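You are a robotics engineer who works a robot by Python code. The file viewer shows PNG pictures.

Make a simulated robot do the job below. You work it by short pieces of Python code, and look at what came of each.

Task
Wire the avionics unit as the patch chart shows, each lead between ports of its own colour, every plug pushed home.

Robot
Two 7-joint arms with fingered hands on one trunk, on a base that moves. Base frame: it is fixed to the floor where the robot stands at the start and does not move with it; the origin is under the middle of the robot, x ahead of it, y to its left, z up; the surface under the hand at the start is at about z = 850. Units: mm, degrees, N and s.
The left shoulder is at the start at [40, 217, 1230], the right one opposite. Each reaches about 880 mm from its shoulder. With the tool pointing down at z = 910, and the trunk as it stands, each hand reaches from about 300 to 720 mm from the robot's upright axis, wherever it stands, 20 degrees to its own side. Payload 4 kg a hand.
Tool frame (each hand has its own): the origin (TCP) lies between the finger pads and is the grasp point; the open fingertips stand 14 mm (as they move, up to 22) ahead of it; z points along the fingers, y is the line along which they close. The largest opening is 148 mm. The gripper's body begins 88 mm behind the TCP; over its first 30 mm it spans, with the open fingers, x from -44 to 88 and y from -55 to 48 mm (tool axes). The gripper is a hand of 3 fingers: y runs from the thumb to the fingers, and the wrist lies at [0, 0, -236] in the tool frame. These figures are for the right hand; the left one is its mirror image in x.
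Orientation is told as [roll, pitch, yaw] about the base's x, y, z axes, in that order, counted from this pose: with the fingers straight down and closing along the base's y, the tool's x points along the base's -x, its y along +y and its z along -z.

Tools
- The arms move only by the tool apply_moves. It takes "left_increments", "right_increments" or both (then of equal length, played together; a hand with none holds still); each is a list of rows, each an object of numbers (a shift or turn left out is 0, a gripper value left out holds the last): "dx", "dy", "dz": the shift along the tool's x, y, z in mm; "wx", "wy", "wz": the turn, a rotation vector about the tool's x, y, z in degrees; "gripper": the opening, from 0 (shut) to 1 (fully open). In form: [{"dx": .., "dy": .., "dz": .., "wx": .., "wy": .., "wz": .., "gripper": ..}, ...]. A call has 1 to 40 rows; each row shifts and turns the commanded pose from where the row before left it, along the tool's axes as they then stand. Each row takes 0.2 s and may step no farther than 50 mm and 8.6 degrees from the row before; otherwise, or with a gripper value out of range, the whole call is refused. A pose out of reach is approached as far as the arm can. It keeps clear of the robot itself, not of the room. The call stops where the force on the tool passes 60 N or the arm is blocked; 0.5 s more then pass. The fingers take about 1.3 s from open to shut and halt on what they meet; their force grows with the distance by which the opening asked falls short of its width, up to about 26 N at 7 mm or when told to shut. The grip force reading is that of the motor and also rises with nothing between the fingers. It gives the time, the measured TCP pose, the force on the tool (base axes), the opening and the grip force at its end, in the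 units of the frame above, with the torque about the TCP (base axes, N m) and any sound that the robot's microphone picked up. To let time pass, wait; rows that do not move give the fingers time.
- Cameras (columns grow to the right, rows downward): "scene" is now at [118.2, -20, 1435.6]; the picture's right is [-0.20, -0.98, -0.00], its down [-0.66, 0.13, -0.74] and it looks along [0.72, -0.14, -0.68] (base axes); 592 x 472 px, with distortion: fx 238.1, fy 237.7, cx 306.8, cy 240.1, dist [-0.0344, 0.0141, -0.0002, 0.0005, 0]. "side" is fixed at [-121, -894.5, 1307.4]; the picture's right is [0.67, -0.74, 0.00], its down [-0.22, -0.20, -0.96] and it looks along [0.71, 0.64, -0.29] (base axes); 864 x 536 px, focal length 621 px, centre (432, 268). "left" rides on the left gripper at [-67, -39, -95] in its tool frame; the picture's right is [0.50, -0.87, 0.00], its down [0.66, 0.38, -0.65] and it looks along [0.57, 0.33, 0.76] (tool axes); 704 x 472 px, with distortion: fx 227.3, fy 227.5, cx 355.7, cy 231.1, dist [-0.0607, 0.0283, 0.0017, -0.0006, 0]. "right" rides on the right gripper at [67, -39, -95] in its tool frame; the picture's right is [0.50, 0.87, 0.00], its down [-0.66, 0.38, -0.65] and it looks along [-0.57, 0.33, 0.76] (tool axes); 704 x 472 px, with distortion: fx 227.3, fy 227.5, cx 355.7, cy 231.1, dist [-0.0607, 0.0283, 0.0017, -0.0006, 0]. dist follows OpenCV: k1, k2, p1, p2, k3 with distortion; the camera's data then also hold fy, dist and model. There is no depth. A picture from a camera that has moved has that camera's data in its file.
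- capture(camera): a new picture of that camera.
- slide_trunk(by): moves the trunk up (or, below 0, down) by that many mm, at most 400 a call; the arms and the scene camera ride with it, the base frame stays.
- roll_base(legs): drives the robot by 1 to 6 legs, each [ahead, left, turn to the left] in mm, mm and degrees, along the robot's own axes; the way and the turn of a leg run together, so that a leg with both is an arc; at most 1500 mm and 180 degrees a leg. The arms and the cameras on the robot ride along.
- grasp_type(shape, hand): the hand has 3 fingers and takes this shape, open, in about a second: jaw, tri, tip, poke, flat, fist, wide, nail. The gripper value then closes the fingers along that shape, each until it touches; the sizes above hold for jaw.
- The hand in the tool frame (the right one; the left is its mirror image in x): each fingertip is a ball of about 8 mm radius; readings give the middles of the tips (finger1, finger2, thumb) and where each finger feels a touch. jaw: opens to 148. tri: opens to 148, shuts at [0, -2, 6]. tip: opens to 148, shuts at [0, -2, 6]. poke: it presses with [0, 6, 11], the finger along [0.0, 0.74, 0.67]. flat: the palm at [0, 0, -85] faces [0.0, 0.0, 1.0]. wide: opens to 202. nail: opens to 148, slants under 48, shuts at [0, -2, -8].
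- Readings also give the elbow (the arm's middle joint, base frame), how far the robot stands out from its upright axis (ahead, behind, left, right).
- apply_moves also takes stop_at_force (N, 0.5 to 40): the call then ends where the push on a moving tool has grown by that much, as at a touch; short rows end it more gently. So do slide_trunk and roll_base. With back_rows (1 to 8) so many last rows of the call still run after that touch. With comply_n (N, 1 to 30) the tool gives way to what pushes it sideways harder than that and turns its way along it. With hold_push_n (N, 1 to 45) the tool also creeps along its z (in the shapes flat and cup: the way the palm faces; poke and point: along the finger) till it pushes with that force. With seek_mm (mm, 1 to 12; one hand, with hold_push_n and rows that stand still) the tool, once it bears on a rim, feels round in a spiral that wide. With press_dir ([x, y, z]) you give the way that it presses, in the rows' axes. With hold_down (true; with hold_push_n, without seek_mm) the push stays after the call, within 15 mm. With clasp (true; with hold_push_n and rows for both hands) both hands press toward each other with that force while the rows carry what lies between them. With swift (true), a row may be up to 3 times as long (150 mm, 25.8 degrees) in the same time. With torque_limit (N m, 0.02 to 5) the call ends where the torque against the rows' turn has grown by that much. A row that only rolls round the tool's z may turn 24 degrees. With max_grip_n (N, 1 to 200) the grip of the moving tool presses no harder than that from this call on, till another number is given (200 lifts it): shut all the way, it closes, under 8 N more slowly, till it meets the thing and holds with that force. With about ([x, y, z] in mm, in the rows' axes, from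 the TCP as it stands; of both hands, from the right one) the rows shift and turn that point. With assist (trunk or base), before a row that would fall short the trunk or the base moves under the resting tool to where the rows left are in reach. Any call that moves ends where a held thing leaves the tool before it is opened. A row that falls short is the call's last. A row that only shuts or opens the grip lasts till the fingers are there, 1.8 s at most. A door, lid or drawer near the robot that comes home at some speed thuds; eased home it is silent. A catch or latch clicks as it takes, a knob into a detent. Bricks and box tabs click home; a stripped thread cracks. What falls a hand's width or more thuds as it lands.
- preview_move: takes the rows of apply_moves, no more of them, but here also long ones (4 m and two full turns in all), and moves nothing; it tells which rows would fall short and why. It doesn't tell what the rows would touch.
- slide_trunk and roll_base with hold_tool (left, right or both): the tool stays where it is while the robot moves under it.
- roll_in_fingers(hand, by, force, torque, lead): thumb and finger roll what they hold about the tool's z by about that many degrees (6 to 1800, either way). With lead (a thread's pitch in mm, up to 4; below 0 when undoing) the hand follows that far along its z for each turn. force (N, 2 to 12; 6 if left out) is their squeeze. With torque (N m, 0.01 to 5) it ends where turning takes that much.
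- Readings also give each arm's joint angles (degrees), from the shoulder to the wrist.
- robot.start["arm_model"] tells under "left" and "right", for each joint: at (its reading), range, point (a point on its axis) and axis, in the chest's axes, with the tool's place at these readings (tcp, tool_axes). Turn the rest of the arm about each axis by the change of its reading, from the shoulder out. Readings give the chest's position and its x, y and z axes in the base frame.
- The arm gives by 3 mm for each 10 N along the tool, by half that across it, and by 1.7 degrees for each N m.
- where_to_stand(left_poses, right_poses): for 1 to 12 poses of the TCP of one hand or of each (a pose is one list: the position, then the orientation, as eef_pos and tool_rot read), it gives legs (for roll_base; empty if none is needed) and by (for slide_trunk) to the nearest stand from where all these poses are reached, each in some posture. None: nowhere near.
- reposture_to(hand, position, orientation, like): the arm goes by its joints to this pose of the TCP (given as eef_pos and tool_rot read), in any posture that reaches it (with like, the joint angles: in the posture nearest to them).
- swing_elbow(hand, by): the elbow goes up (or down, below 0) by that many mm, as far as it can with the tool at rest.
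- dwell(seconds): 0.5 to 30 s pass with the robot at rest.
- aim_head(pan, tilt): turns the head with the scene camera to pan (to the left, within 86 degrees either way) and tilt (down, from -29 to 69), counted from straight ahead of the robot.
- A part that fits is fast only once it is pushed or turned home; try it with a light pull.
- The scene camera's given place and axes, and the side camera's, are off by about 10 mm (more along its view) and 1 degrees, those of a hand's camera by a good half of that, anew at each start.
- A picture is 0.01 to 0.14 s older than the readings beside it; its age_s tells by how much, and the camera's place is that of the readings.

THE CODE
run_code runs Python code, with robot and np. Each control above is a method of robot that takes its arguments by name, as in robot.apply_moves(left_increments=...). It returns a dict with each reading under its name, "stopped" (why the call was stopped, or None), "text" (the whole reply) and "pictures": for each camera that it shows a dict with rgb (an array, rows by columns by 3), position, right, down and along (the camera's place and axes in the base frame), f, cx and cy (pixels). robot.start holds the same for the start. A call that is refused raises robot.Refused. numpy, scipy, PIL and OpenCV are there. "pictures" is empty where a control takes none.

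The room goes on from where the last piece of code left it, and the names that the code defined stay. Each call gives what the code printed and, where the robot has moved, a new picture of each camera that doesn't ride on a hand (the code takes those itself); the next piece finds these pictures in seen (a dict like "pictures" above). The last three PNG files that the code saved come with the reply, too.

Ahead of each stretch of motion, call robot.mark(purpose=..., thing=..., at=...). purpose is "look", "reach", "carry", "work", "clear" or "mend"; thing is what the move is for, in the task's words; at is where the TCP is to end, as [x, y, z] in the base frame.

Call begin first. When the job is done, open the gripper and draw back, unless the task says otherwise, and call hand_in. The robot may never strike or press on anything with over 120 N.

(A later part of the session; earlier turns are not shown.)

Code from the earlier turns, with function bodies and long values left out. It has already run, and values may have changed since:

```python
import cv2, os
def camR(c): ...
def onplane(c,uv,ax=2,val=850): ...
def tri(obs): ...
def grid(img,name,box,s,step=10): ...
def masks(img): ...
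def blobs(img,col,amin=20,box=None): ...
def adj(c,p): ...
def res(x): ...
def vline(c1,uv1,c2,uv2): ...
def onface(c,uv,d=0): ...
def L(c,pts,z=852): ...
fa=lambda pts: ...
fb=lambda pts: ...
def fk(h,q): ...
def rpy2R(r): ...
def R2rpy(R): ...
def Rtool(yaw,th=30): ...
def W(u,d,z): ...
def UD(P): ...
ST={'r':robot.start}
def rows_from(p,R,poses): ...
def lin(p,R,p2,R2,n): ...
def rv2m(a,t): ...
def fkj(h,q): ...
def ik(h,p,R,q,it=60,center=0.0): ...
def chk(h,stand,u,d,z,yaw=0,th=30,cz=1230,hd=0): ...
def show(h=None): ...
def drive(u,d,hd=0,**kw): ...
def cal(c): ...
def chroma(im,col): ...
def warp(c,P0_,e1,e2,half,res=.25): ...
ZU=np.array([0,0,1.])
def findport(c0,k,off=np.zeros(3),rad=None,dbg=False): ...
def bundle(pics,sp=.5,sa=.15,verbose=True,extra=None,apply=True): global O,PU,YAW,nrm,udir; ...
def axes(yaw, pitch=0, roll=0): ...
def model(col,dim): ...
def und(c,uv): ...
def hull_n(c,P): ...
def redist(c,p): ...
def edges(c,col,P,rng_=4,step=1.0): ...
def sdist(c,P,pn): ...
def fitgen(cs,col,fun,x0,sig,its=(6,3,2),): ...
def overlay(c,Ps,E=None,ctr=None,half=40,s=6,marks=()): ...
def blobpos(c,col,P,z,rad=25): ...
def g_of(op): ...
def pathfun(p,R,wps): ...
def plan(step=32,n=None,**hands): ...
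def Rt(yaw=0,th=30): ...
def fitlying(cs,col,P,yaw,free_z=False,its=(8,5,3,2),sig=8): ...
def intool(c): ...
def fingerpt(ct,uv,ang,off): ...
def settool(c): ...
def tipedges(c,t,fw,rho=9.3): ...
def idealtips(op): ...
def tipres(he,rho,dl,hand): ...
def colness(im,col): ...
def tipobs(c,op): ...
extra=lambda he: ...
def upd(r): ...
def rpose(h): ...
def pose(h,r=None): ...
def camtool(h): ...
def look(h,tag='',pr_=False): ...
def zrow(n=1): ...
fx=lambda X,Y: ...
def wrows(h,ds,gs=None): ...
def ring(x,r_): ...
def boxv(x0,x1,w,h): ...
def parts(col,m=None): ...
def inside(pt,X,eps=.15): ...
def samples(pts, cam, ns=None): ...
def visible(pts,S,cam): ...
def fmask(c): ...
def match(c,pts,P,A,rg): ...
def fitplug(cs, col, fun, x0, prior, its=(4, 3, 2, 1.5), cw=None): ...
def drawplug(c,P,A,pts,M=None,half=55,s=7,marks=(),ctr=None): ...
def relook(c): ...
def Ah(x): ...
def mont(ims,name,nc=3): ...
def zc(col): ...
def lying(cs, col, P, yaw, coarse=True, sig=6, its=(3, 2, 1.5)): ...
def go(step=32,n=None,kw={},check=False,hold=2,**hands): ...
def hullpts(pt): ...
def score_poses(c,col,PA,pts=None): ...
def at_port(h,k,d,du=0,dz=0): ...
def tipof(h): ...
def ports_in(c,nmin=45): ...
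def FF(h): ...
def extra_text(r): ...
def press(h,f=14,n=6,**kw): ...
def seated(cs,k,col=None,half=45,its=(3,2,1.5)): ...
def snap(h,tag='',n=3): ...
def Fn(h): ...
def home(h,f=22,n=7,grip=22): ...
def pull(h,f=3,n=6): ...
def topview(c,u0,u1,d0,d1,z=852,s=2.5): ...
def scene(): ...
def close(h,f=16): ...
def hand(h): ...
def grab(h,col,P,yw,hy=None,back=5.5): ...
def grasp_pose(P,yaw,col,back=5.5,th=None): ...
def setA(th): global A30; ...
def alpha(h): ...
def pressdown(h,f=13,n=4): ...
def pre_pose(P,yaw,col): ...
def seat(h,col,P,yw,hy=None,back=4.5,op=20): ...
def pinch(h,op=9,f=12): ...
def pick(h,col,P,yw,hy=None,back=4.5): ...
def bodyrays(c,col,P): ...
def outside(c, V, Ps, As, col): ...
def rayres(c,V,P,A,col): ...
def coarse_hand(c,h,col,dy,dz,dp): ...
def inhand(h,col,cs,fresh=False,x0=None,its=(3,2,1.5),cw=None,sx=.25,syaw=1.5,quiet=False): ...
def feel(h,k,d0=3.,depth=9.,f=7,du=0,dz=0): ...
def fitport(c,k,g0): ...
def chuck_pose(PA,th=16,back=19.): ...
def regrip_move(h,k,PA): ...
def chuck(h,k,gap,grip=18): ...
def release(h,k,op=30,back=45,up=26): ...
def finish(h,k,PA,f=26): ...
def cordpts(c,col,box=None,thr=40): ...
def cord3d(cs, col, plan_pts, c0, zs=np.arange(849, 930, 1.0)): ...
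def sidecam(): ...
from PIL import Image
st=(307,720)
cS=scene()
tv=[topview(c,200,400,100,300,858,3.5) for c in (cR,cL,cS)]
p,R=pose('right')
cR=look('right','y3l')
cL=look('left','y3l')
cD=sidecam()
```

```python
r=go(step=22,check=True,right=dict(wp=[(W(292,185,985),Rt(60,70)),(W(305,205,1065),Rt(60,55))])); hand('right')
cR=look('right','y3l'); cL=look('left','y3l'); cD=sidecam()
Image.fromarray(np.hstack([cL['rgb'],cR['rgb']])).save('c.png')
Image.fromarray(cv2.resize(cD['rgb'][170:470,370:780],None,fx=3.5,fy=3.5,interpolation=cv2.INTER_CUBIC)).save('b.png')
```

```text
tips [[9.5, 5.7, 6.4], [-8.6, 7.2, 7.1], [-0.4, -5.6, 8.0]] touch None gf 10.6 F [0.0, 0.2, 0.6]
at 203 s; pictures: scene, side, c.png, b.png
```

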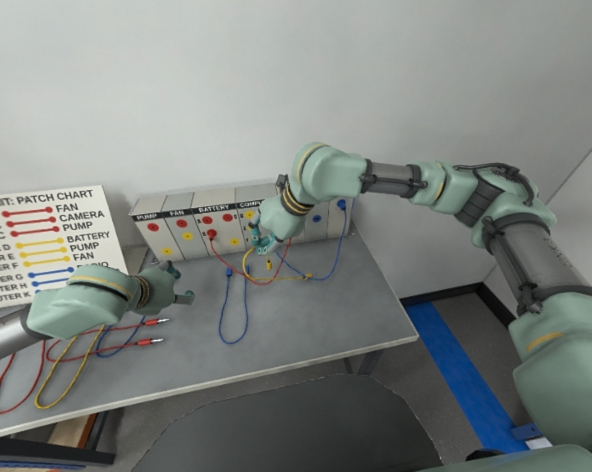

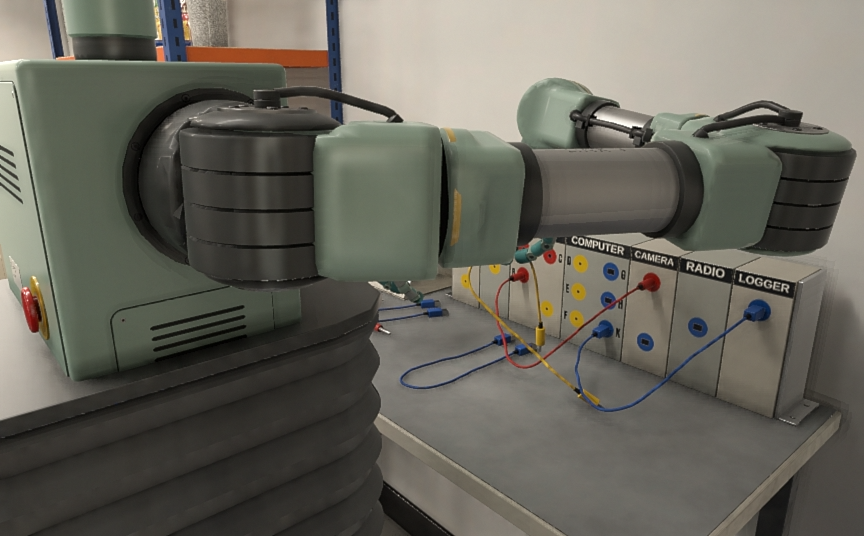

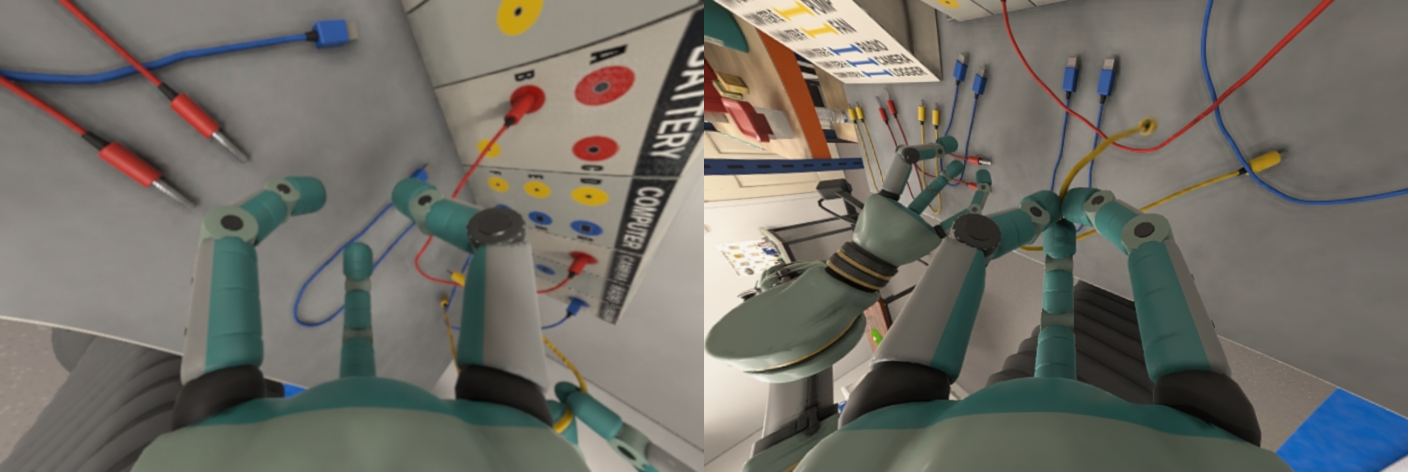

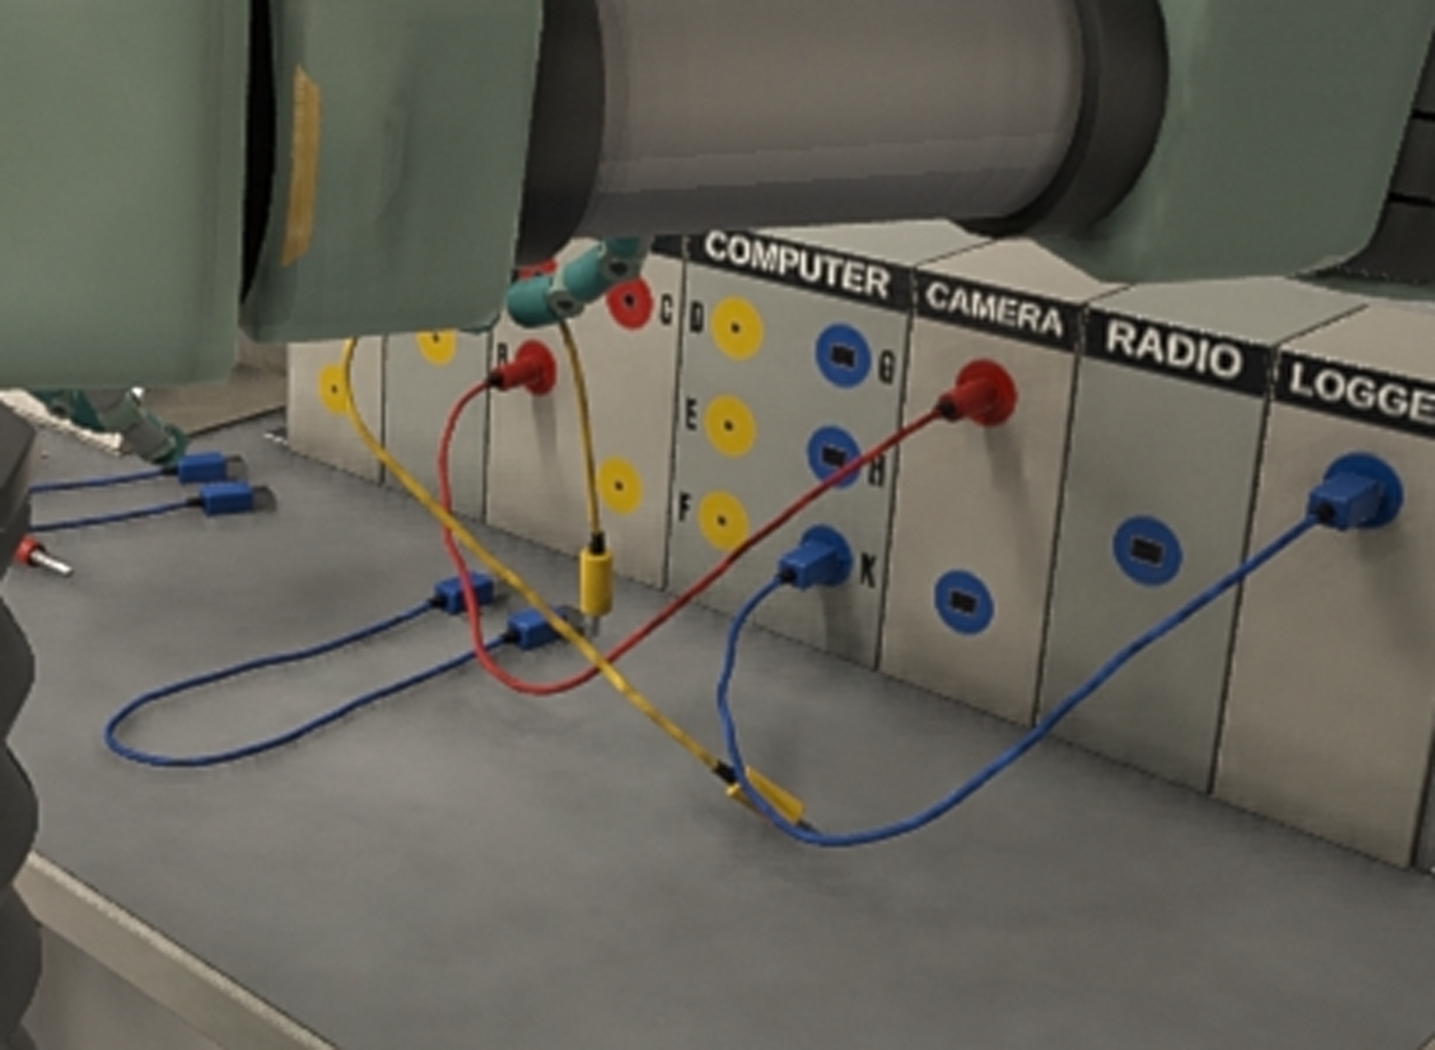

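```python
cS=scene()
def ray(c,uv):
    K=np.array([[c['f'],0,c['cx']],[0,c.get('fy',c['f']),c['cy']],[0,0,1]]); n_=cv2.undistortPoints(np.array([[uv]],float),K,np.array(c.get('dist',[0]*5),float))[0,0]
    v=camR(c)@np.r_[n_,1]; return v/np.linalg.norm(v)
def onz(c,uv,z):
    v=ray(c,uv); return c['position']+v*(z-c['position'][2])/v[2]
for uv in [(452,297),(490,345),(403,308)]: print(uv,UD(onz(cS,uv,0)))
for a in [(350,260,1130,55,45),(520,205,1200,45,30),(585,135,1195,40,30),(590,260,1085,40,45),(570,280,1070,45,50),(440,260,1025,55,60),(390,385,880,60,80),(390,385,900,75,80)]:
    print(a, chk('right',st,*a))
Image.fromarray(cv2.resize(cS['rgb'][200:400,350:592],None,fx=4,fy=4,interpolation=cv2.INTER_CUBIC)).save('b.png')
```

```text
(452, 297) [1525.4  -95.5    0. ]
(490, 345) [1534.7  254.5    0. ]
(403, 308) [1142.1  -91.7    0. ]
(350, 260, 1130, 55, 45) (np.True_, array([  90.,   44.,  -76.,  130.,   95.,  -73., -124.]), array([ 317., -449., 1242.]), np.float64(0.32), 14)
(520, 205, 1200, 45, 30) (np.True_, array([  82.,   69.,  -62.,  122.,  105.,  -58., -155.]), array([ 189., -548., 1223.]), np.float64(0.28), 17)
(585, 135, 1195, 40, 30) (np.True_, array([  68.,   63.,  -43.,  105.,  109.,  -69., -165.]), array([ 214., -531., 1182.]), np.float64(0.33), 7)
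(590, 260, 1085, 40, 45) (np.True_, array([  77.,   81.,  -72.,  128.,  102.,  -60., -155.]), array([ 122., -571., 1222.]), np.float64(0.28), 16)
(570, 280, 1070, 45, 50) (np.True_, array([  76.,   78.,  -70.,  130.,  105.,  -67., -154.]), array([ 137., -567., 1217.]), np.float64(0.3), 14)
(440, 260, 1025, 55, 60) (np.True_, array([  80.,   52.,  -78.,  125.,  102.,  -81., -138.]), array([ 282., -484., 1196.]), np.float64(0.36), 19)
(390, 385, 880, 60, 80) (np.True_, array([  71.,   34.,  -95.,  134.,   92.,  -99., -109.]), array([ 335., -397., 1124.]), np.float64(0.34), 10)
(390, 385, 900, 75, 80) (np.True_, array([  74.,   35.,  -94.,  133.,   97.,  -96., -127.]), array([ 339., -401., 1144.]), np.float64(0.35), 11)
at 203 s; pictures: b.png
```

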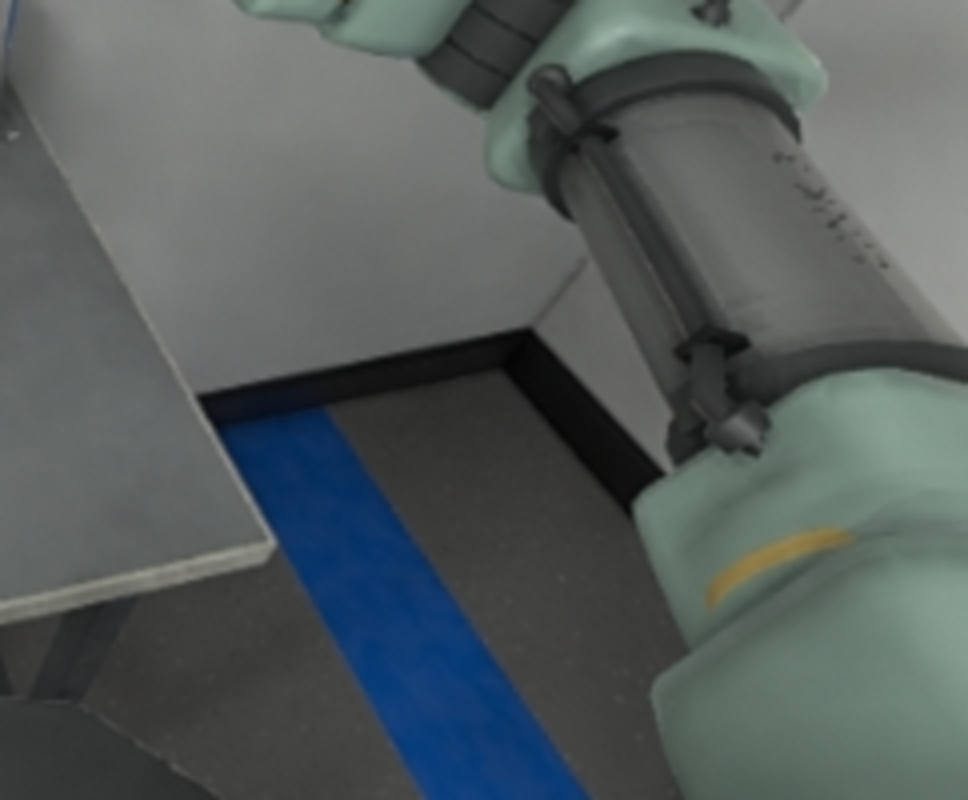

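```python
robot.mark(purpose='carry',thing='yellow lead, to the free part of the bench',at=list(W(400,380,890)))
r=go(step=22,check=True,right=dict(wp=[(W(335,255,1125),Rt(55,46)),(W(420,255,1185),Rt(50,36)),(W(555,175,1192),Rt(45,30))]),hold=3); hand('right')
cR=look('right','y3l'); cL=look('left','y3l'); cD=sidecam(); cS=scene()
Image.fromarray(np.hstack([cL['rgb'],cR['rgb']])).save('c.png')
Image.fromarray(cv2.resize(cD['rgb'][100:520,370:860],None,fx=2.5,fy=2.5,interpolation=cv2.INTER_CUBIC)).save('b.png')
Image.fromarray(topview(cS,100,700,0,420,852,2)).save('a.png')
```

```text
tips [[9.5, 5.7, 6.4], [-8.6, 7.2, 7.1], [-0.4, -5.6, 8.0]] touch None gf 9.8 F [-0.5, -0.6, 0.4]
at 210 s; pictures: scene, side, c.png, b.png, a.png
```

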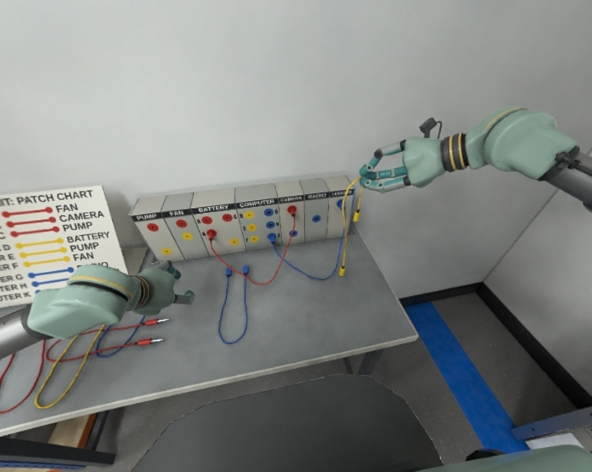

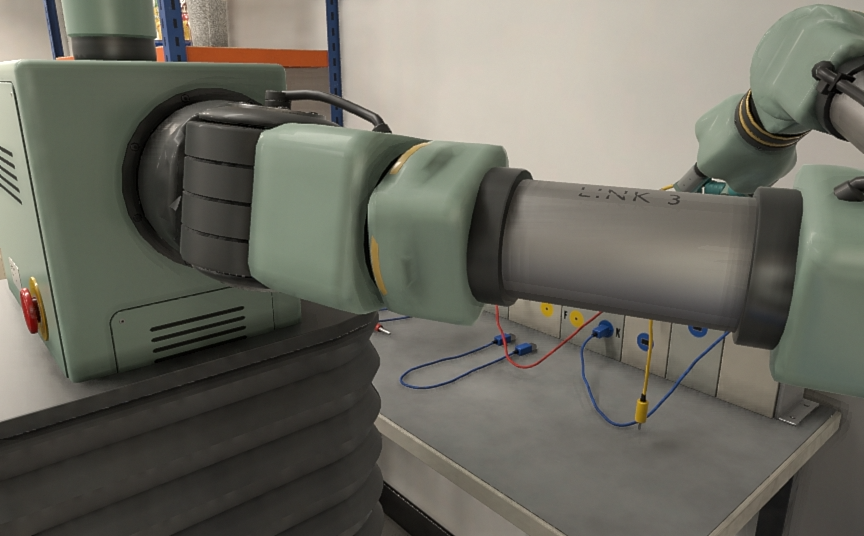

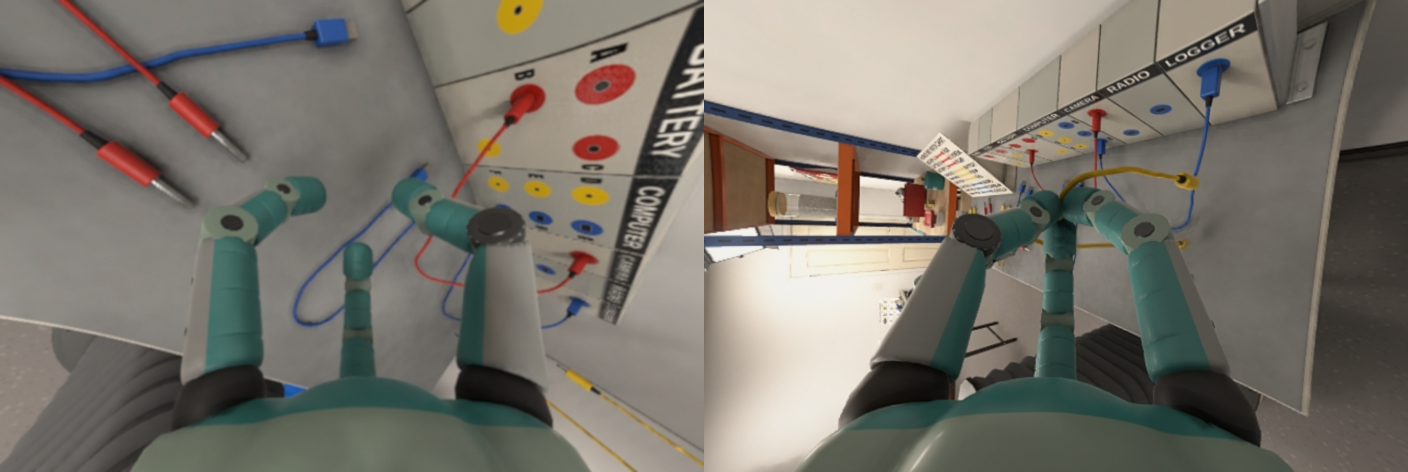

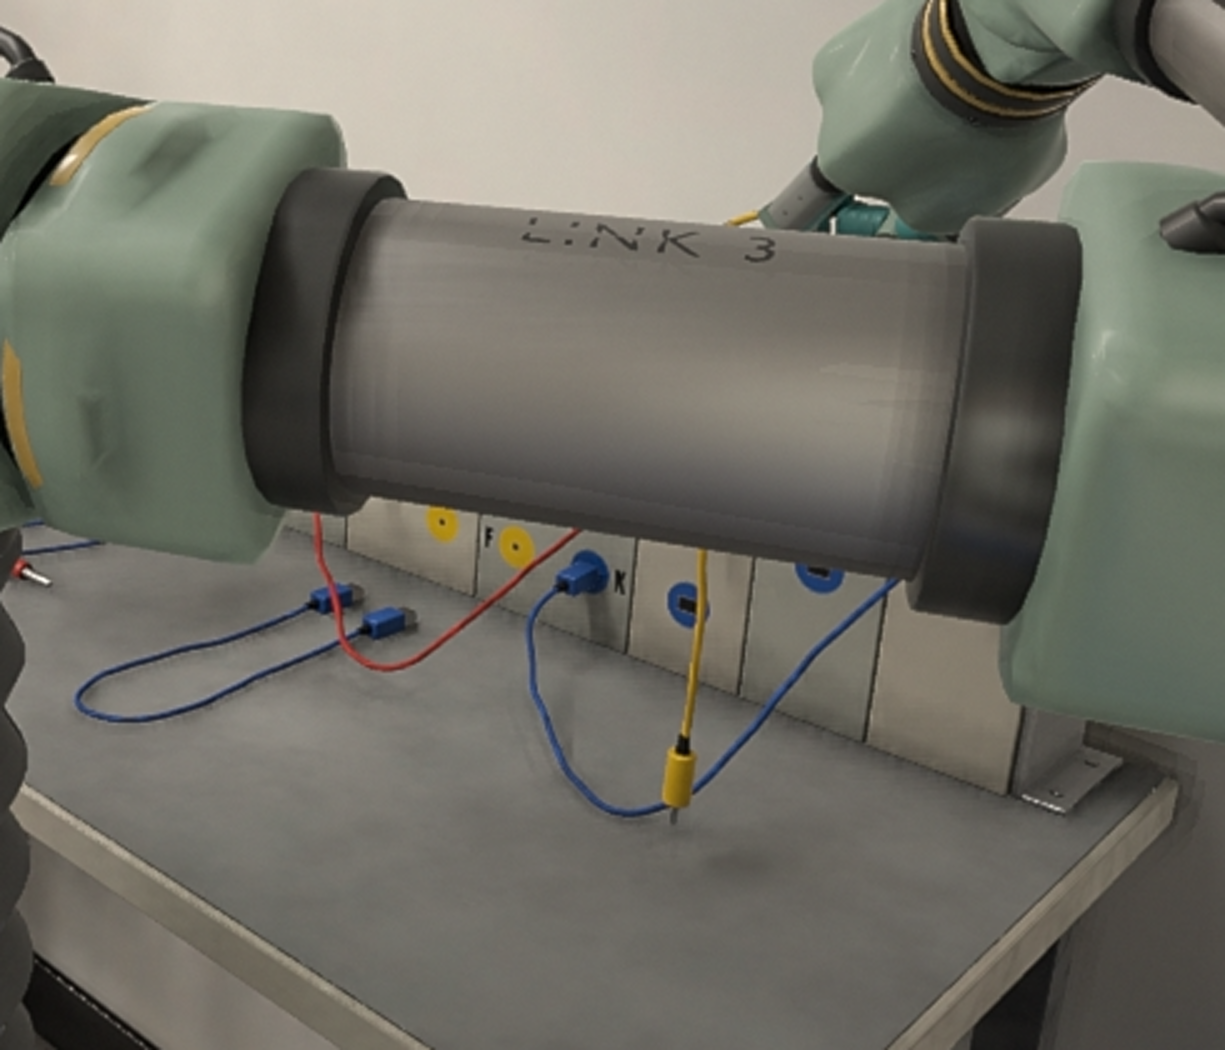

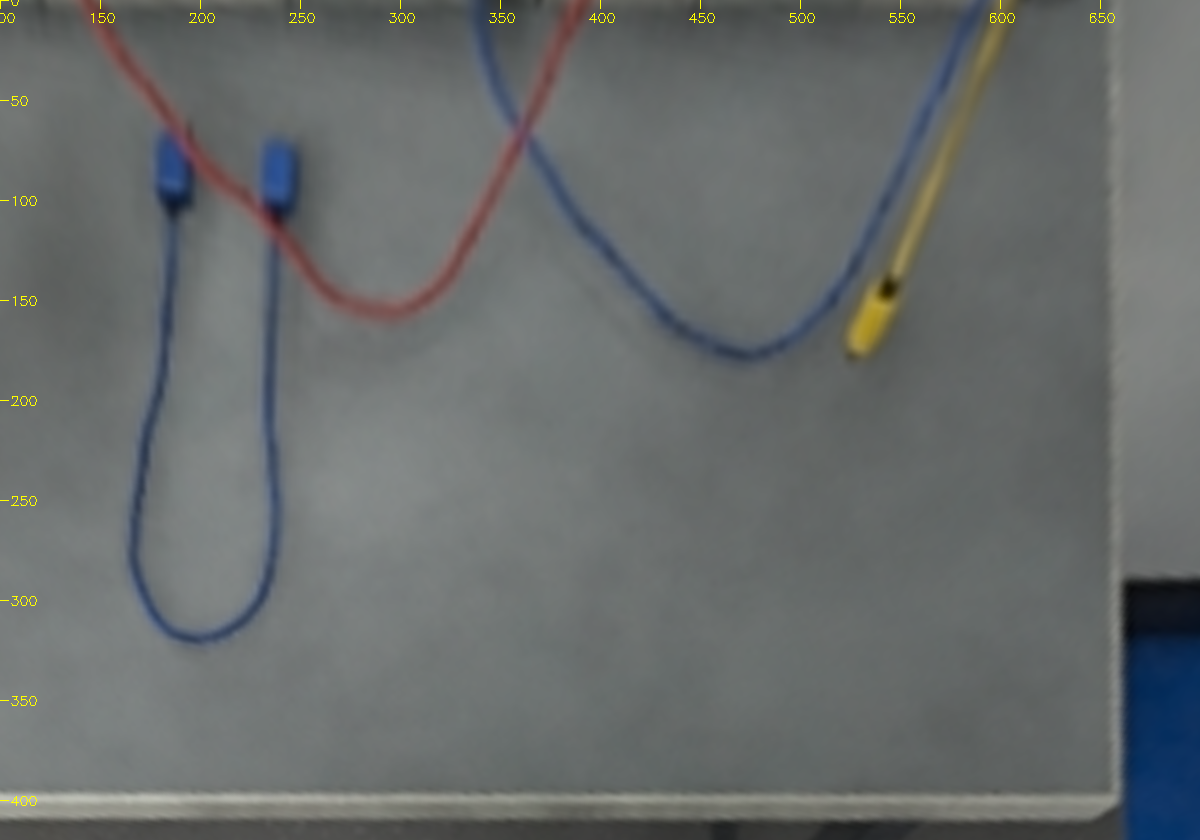

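```python
r=go(step=20,check=True,right=dict(wp=[(W(577,158,1172),Rt(45,31)),(W(588,215,1150),Rt(45,36)),(W(585,280,1095),Rt(48,45)),(W(520,285,1052),Rt(55,55)),(W(425,245,1028),Rt(62,62))]),hold=3); hand('right')
cR=look('right','y3l'); cL=look('left','y3l'); cD=sidecam(); cS=scene()
Image.fromarray(np.hstack([cL['rgb'],cR['rgb']])).save('c.png')
Image.fromarray(cv2.resize(cD['rgb'][200:536,370:860],None,fx=2.5,fy=2.5,interpolation=cv2.INTER_CUBIC)).save('b.png')
mont([topview(c,300,700,100,420,853,2) for c in(cS,cR)],'a.png')
```

```text
tips [[9.5, 5.7, 6.4], [-8.6, 7.2, 7.1], [0.0, -5.4, 6.8]] touch None gf 9.8 F [0.9, 0.8, -0.4]
at 216 s; pictures: scene, side, c.png, b.png, a.png
```

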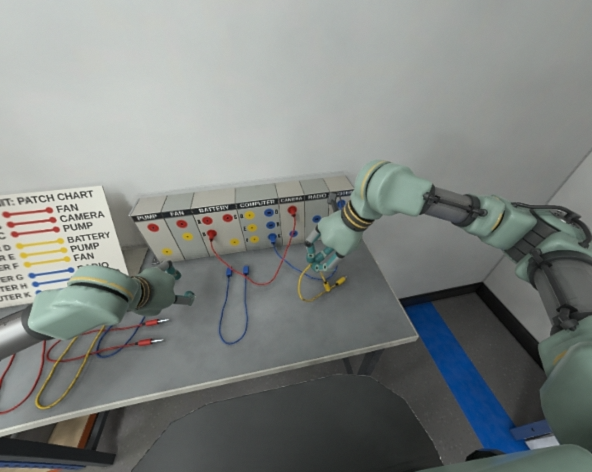

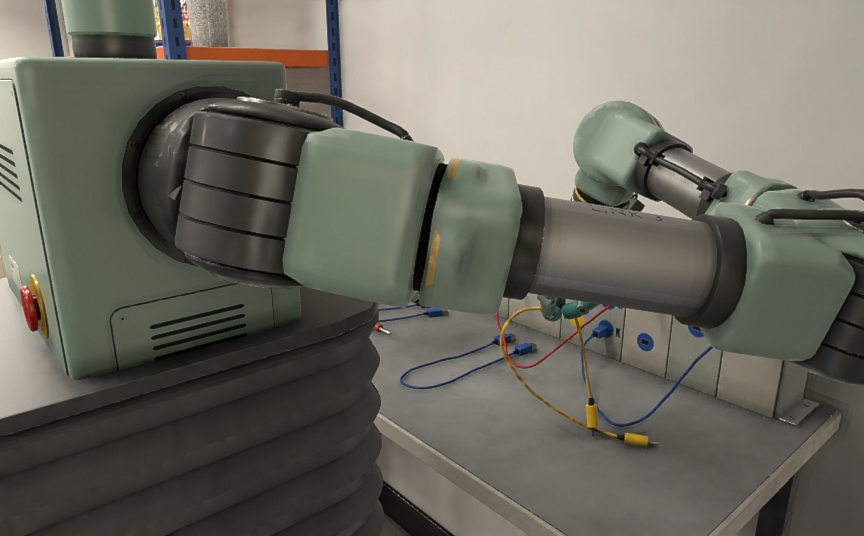

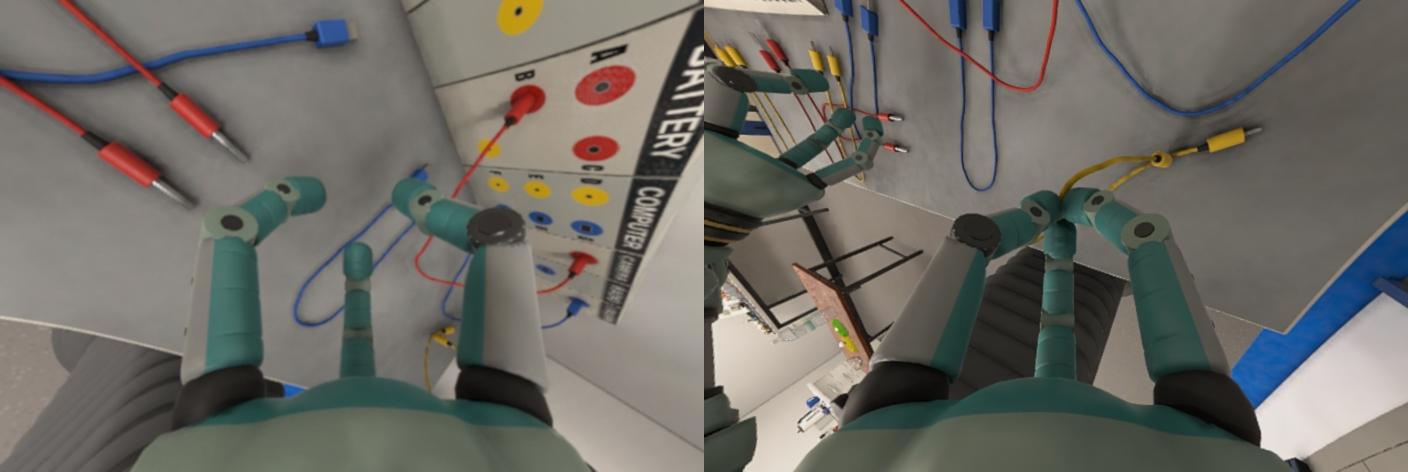

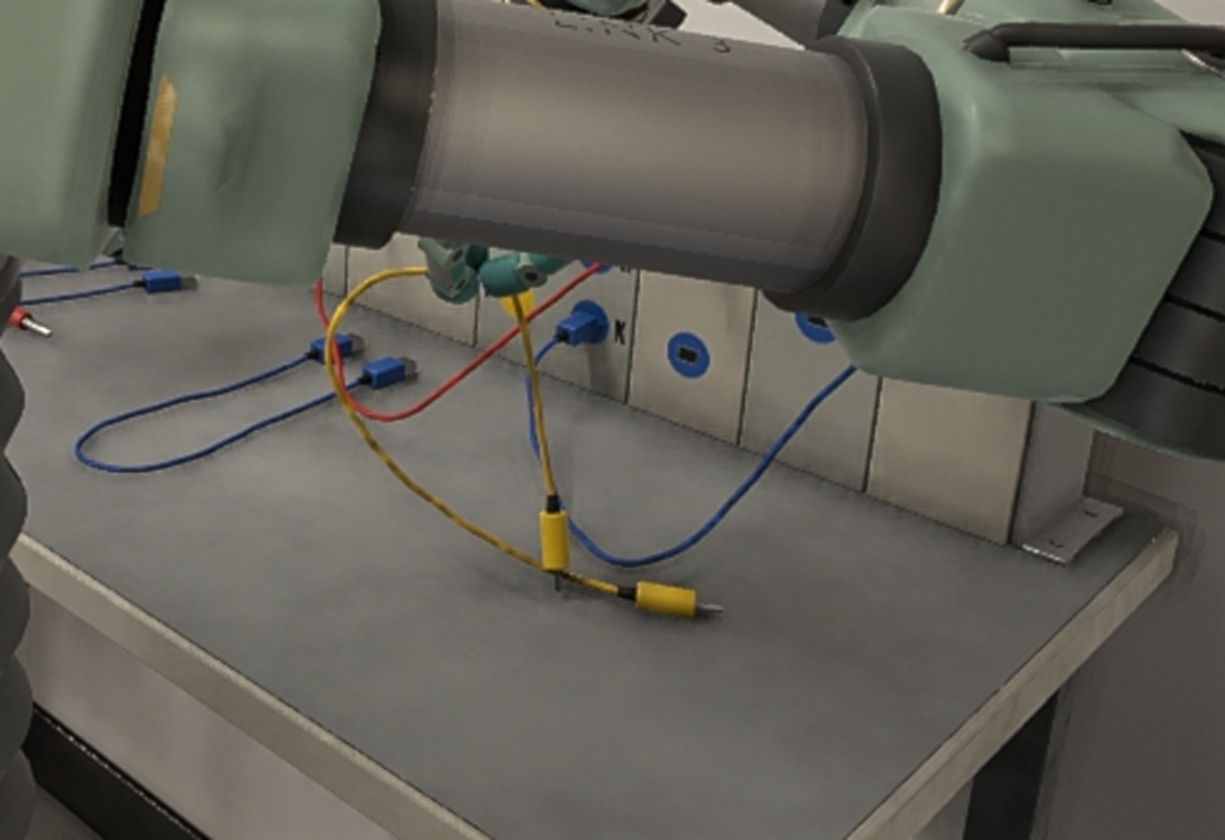

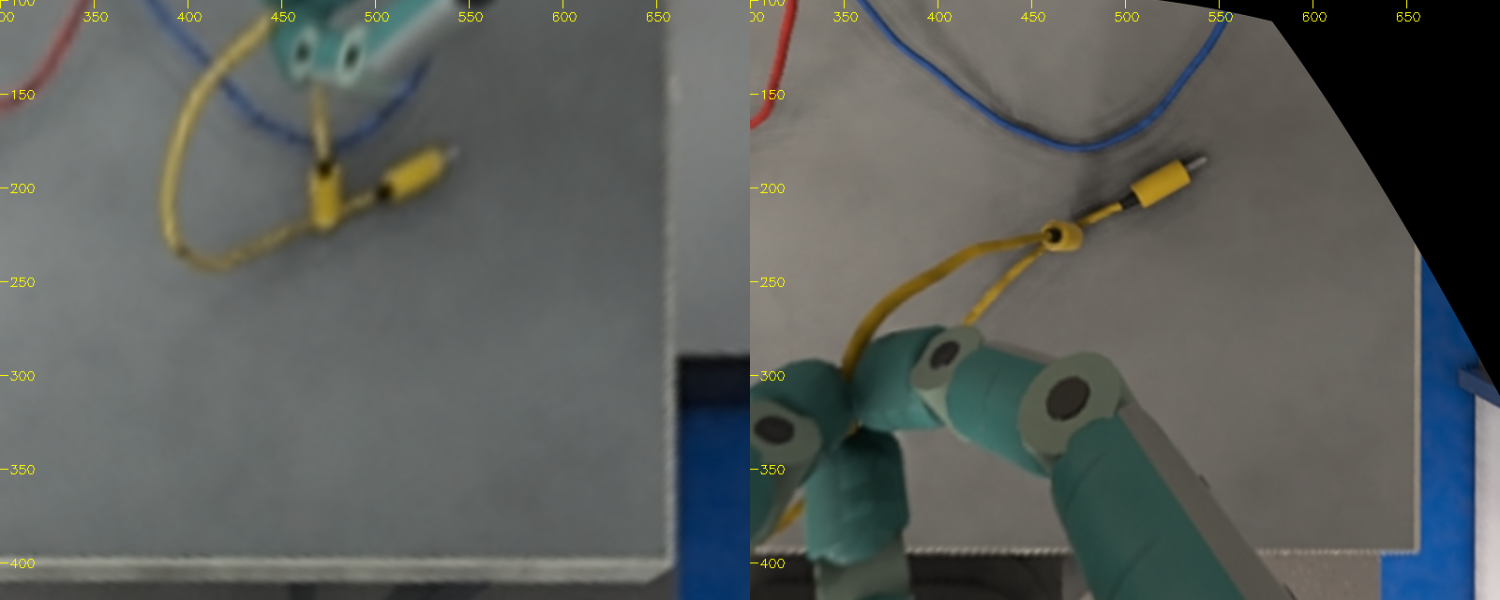

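```python
r=go(step=20,check=True,right=dict(wp=[(W(418,260,1042),Rt(78,66)),(W(430,290,1030),Rt(98,70))]),hold=3); show('right')
cR=look('right','y3l'); cL=look('left','y3l'); cD=sidecam(); cS=scene()
Image.fromarray(cv2.resize(cD['rgb'][200:536,370:860],None,fx=2.5,fy=2.5,interpolation=cv2.INTER_CUBIC)).save('b.png')
mont([topview(c,300,700,100,420,853,2) for c in(cS,cR)],'a.png')
```

```text
right udz [ 430.5  290.9 1032.1] rot [  40.3   -0.2 -261.7] F [0.4, -0.1, -1.2] open 0.0 gf 9.5 q [  75.   42.  -64.  116.  132. -111. -170.] elb [ 749.  397. 1169.]
at 220 s; pictures: scene, side, b.png, a.png
```

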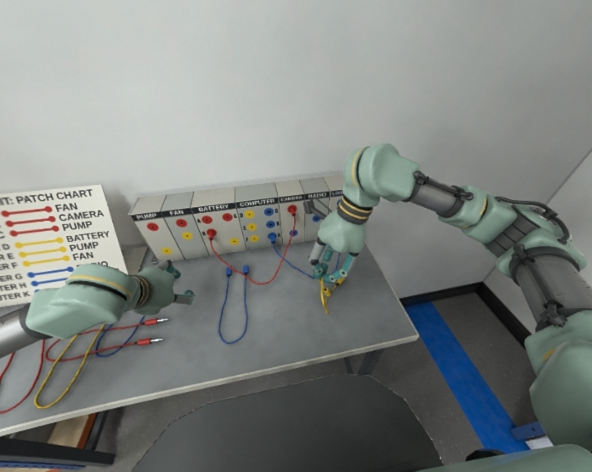

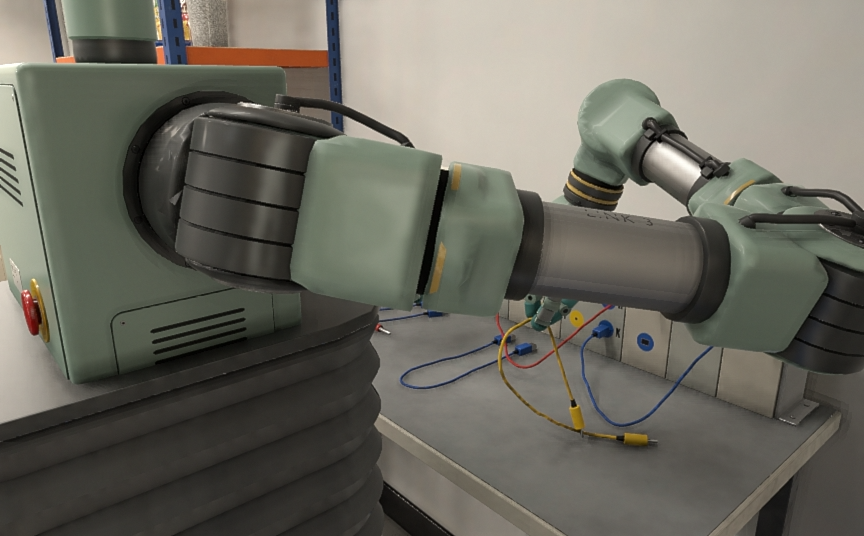

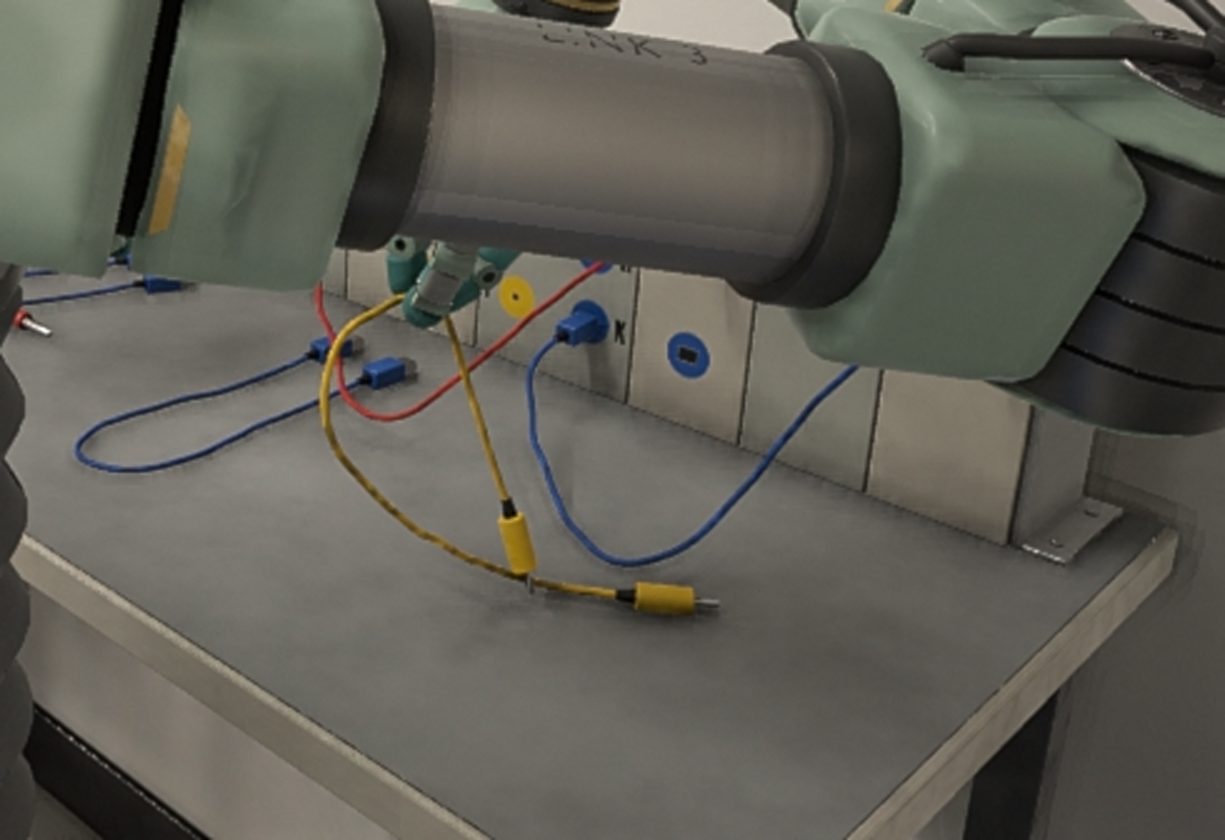

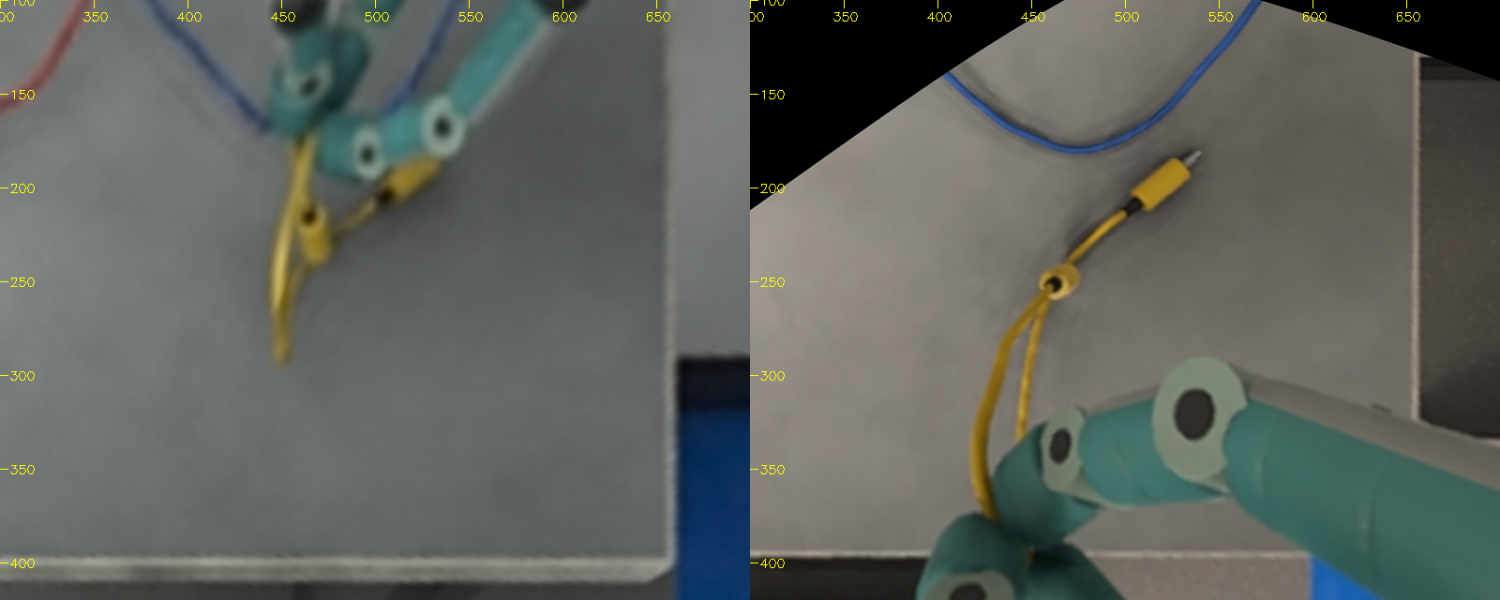

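```python
r=go(step=16,check=True,right=dict(wp=[(W(432,272,1062),Rt(96,68)),(W(412,268,1062),Rt(96,68))]),hold=3); show('right')
cR=look('right','y3l'); cL=look('left','y3l'); cD=sidecam(); cS=scene()
Image.fromarray(cv2.resize(cD['rgb'][200:536,370:860],None,fx=2.5,fy=2.5,interpolation=cv2.INTER_CUBIC)).save('b.png')
mont([topview(c,300,700,100,420,853,2) for c in(cS,cR)],'a.png')
```

```text
right udz [ 411.8  268.9 1063.4] rot [37.9  0.  96.1] F [-0.5, -0.3, 0.3] open 0.0 gf 9.8 q [  75.   37.  -57.  110.  136. -118. -165.] elb [ 723.  384. 1165.]
at 222 s; pictures: scene, side, b.png, a.png
```

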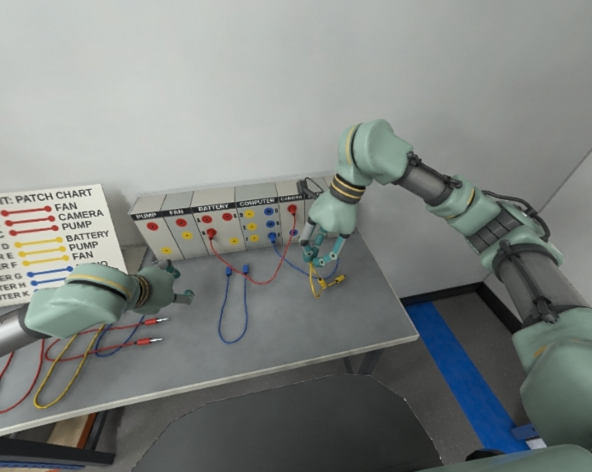

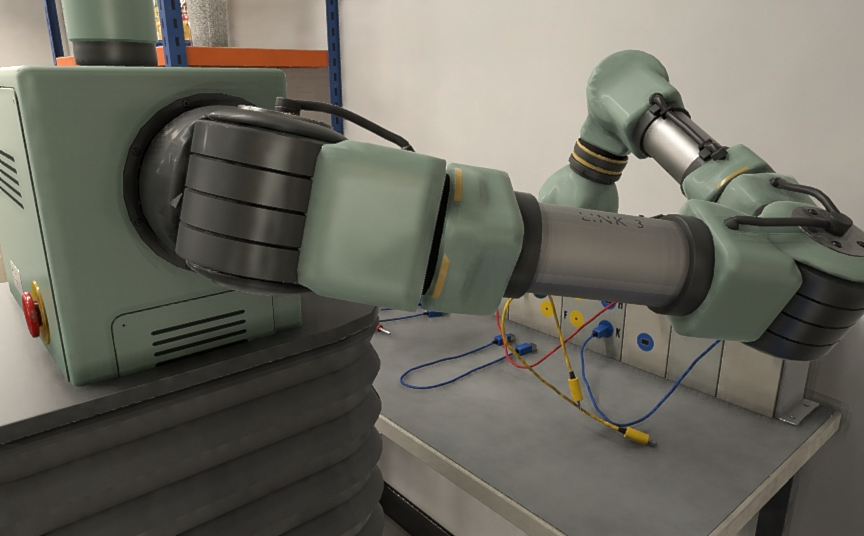

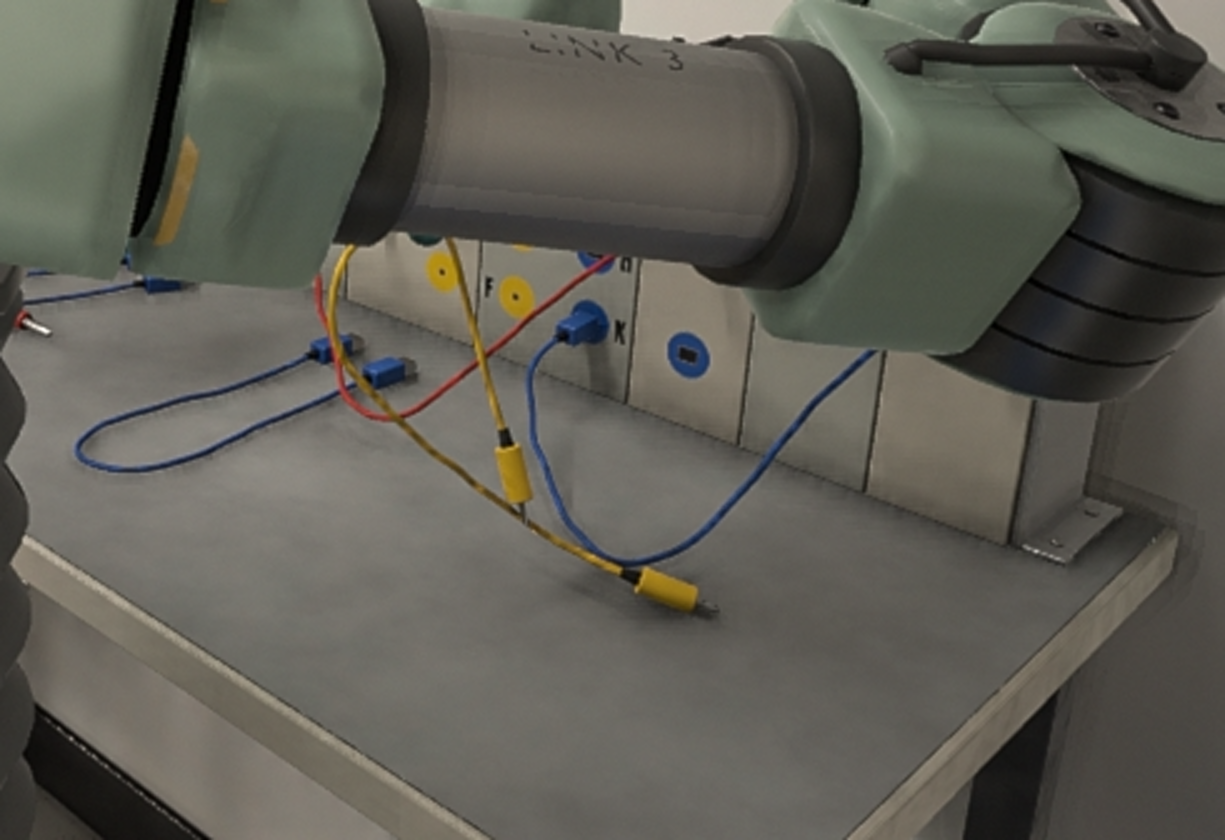

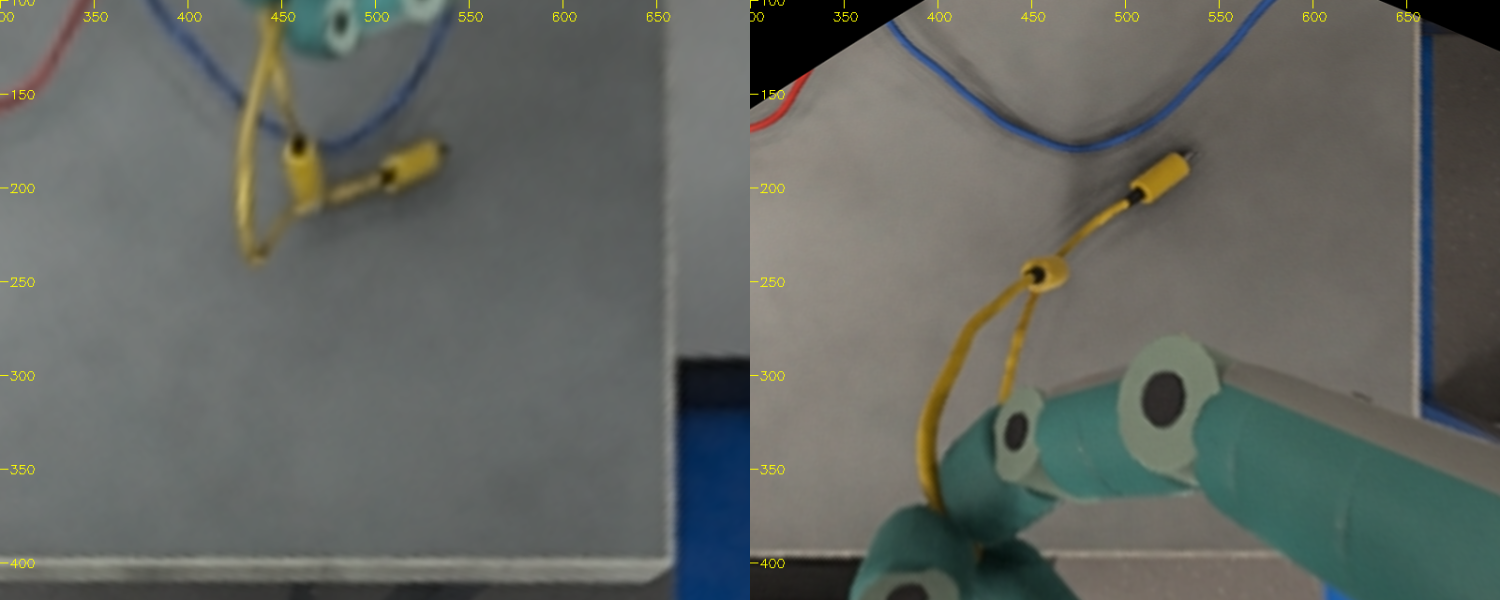

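```python
r=go(step=16,check=True,right=dict(wp=[(W(440,225,1062),Rt(96,68)),(W(440,205,1058),Rt(96,68))]),hold=3); show('right')
cR=look('right','y3l'); cL=look('left','y3l'); cD=sidecam(); cS=scene()
Image.fromarray(cv2.resize(cD['rgb'][200:536,370:860],None,fx=2.5,fy=2.5,interpolation=cv2.INTER_CUBIC)).save('b.png')
mont([topview(c,300,700,100,420,853,2) for c in(cS,cR)],'a.png')
```

```text
right udz [ 441.3  204.3 1059.3] rot [37.9  0.  96.1] F [0.6, -0.7, 0.0] open 0.0 gf 10.4 q [  71.   33.  -49.   94.  138. -130. -171.] elb [ 703.  374. 1149.]
at 225 s; pictures: scene, side, b.png, a.png
```

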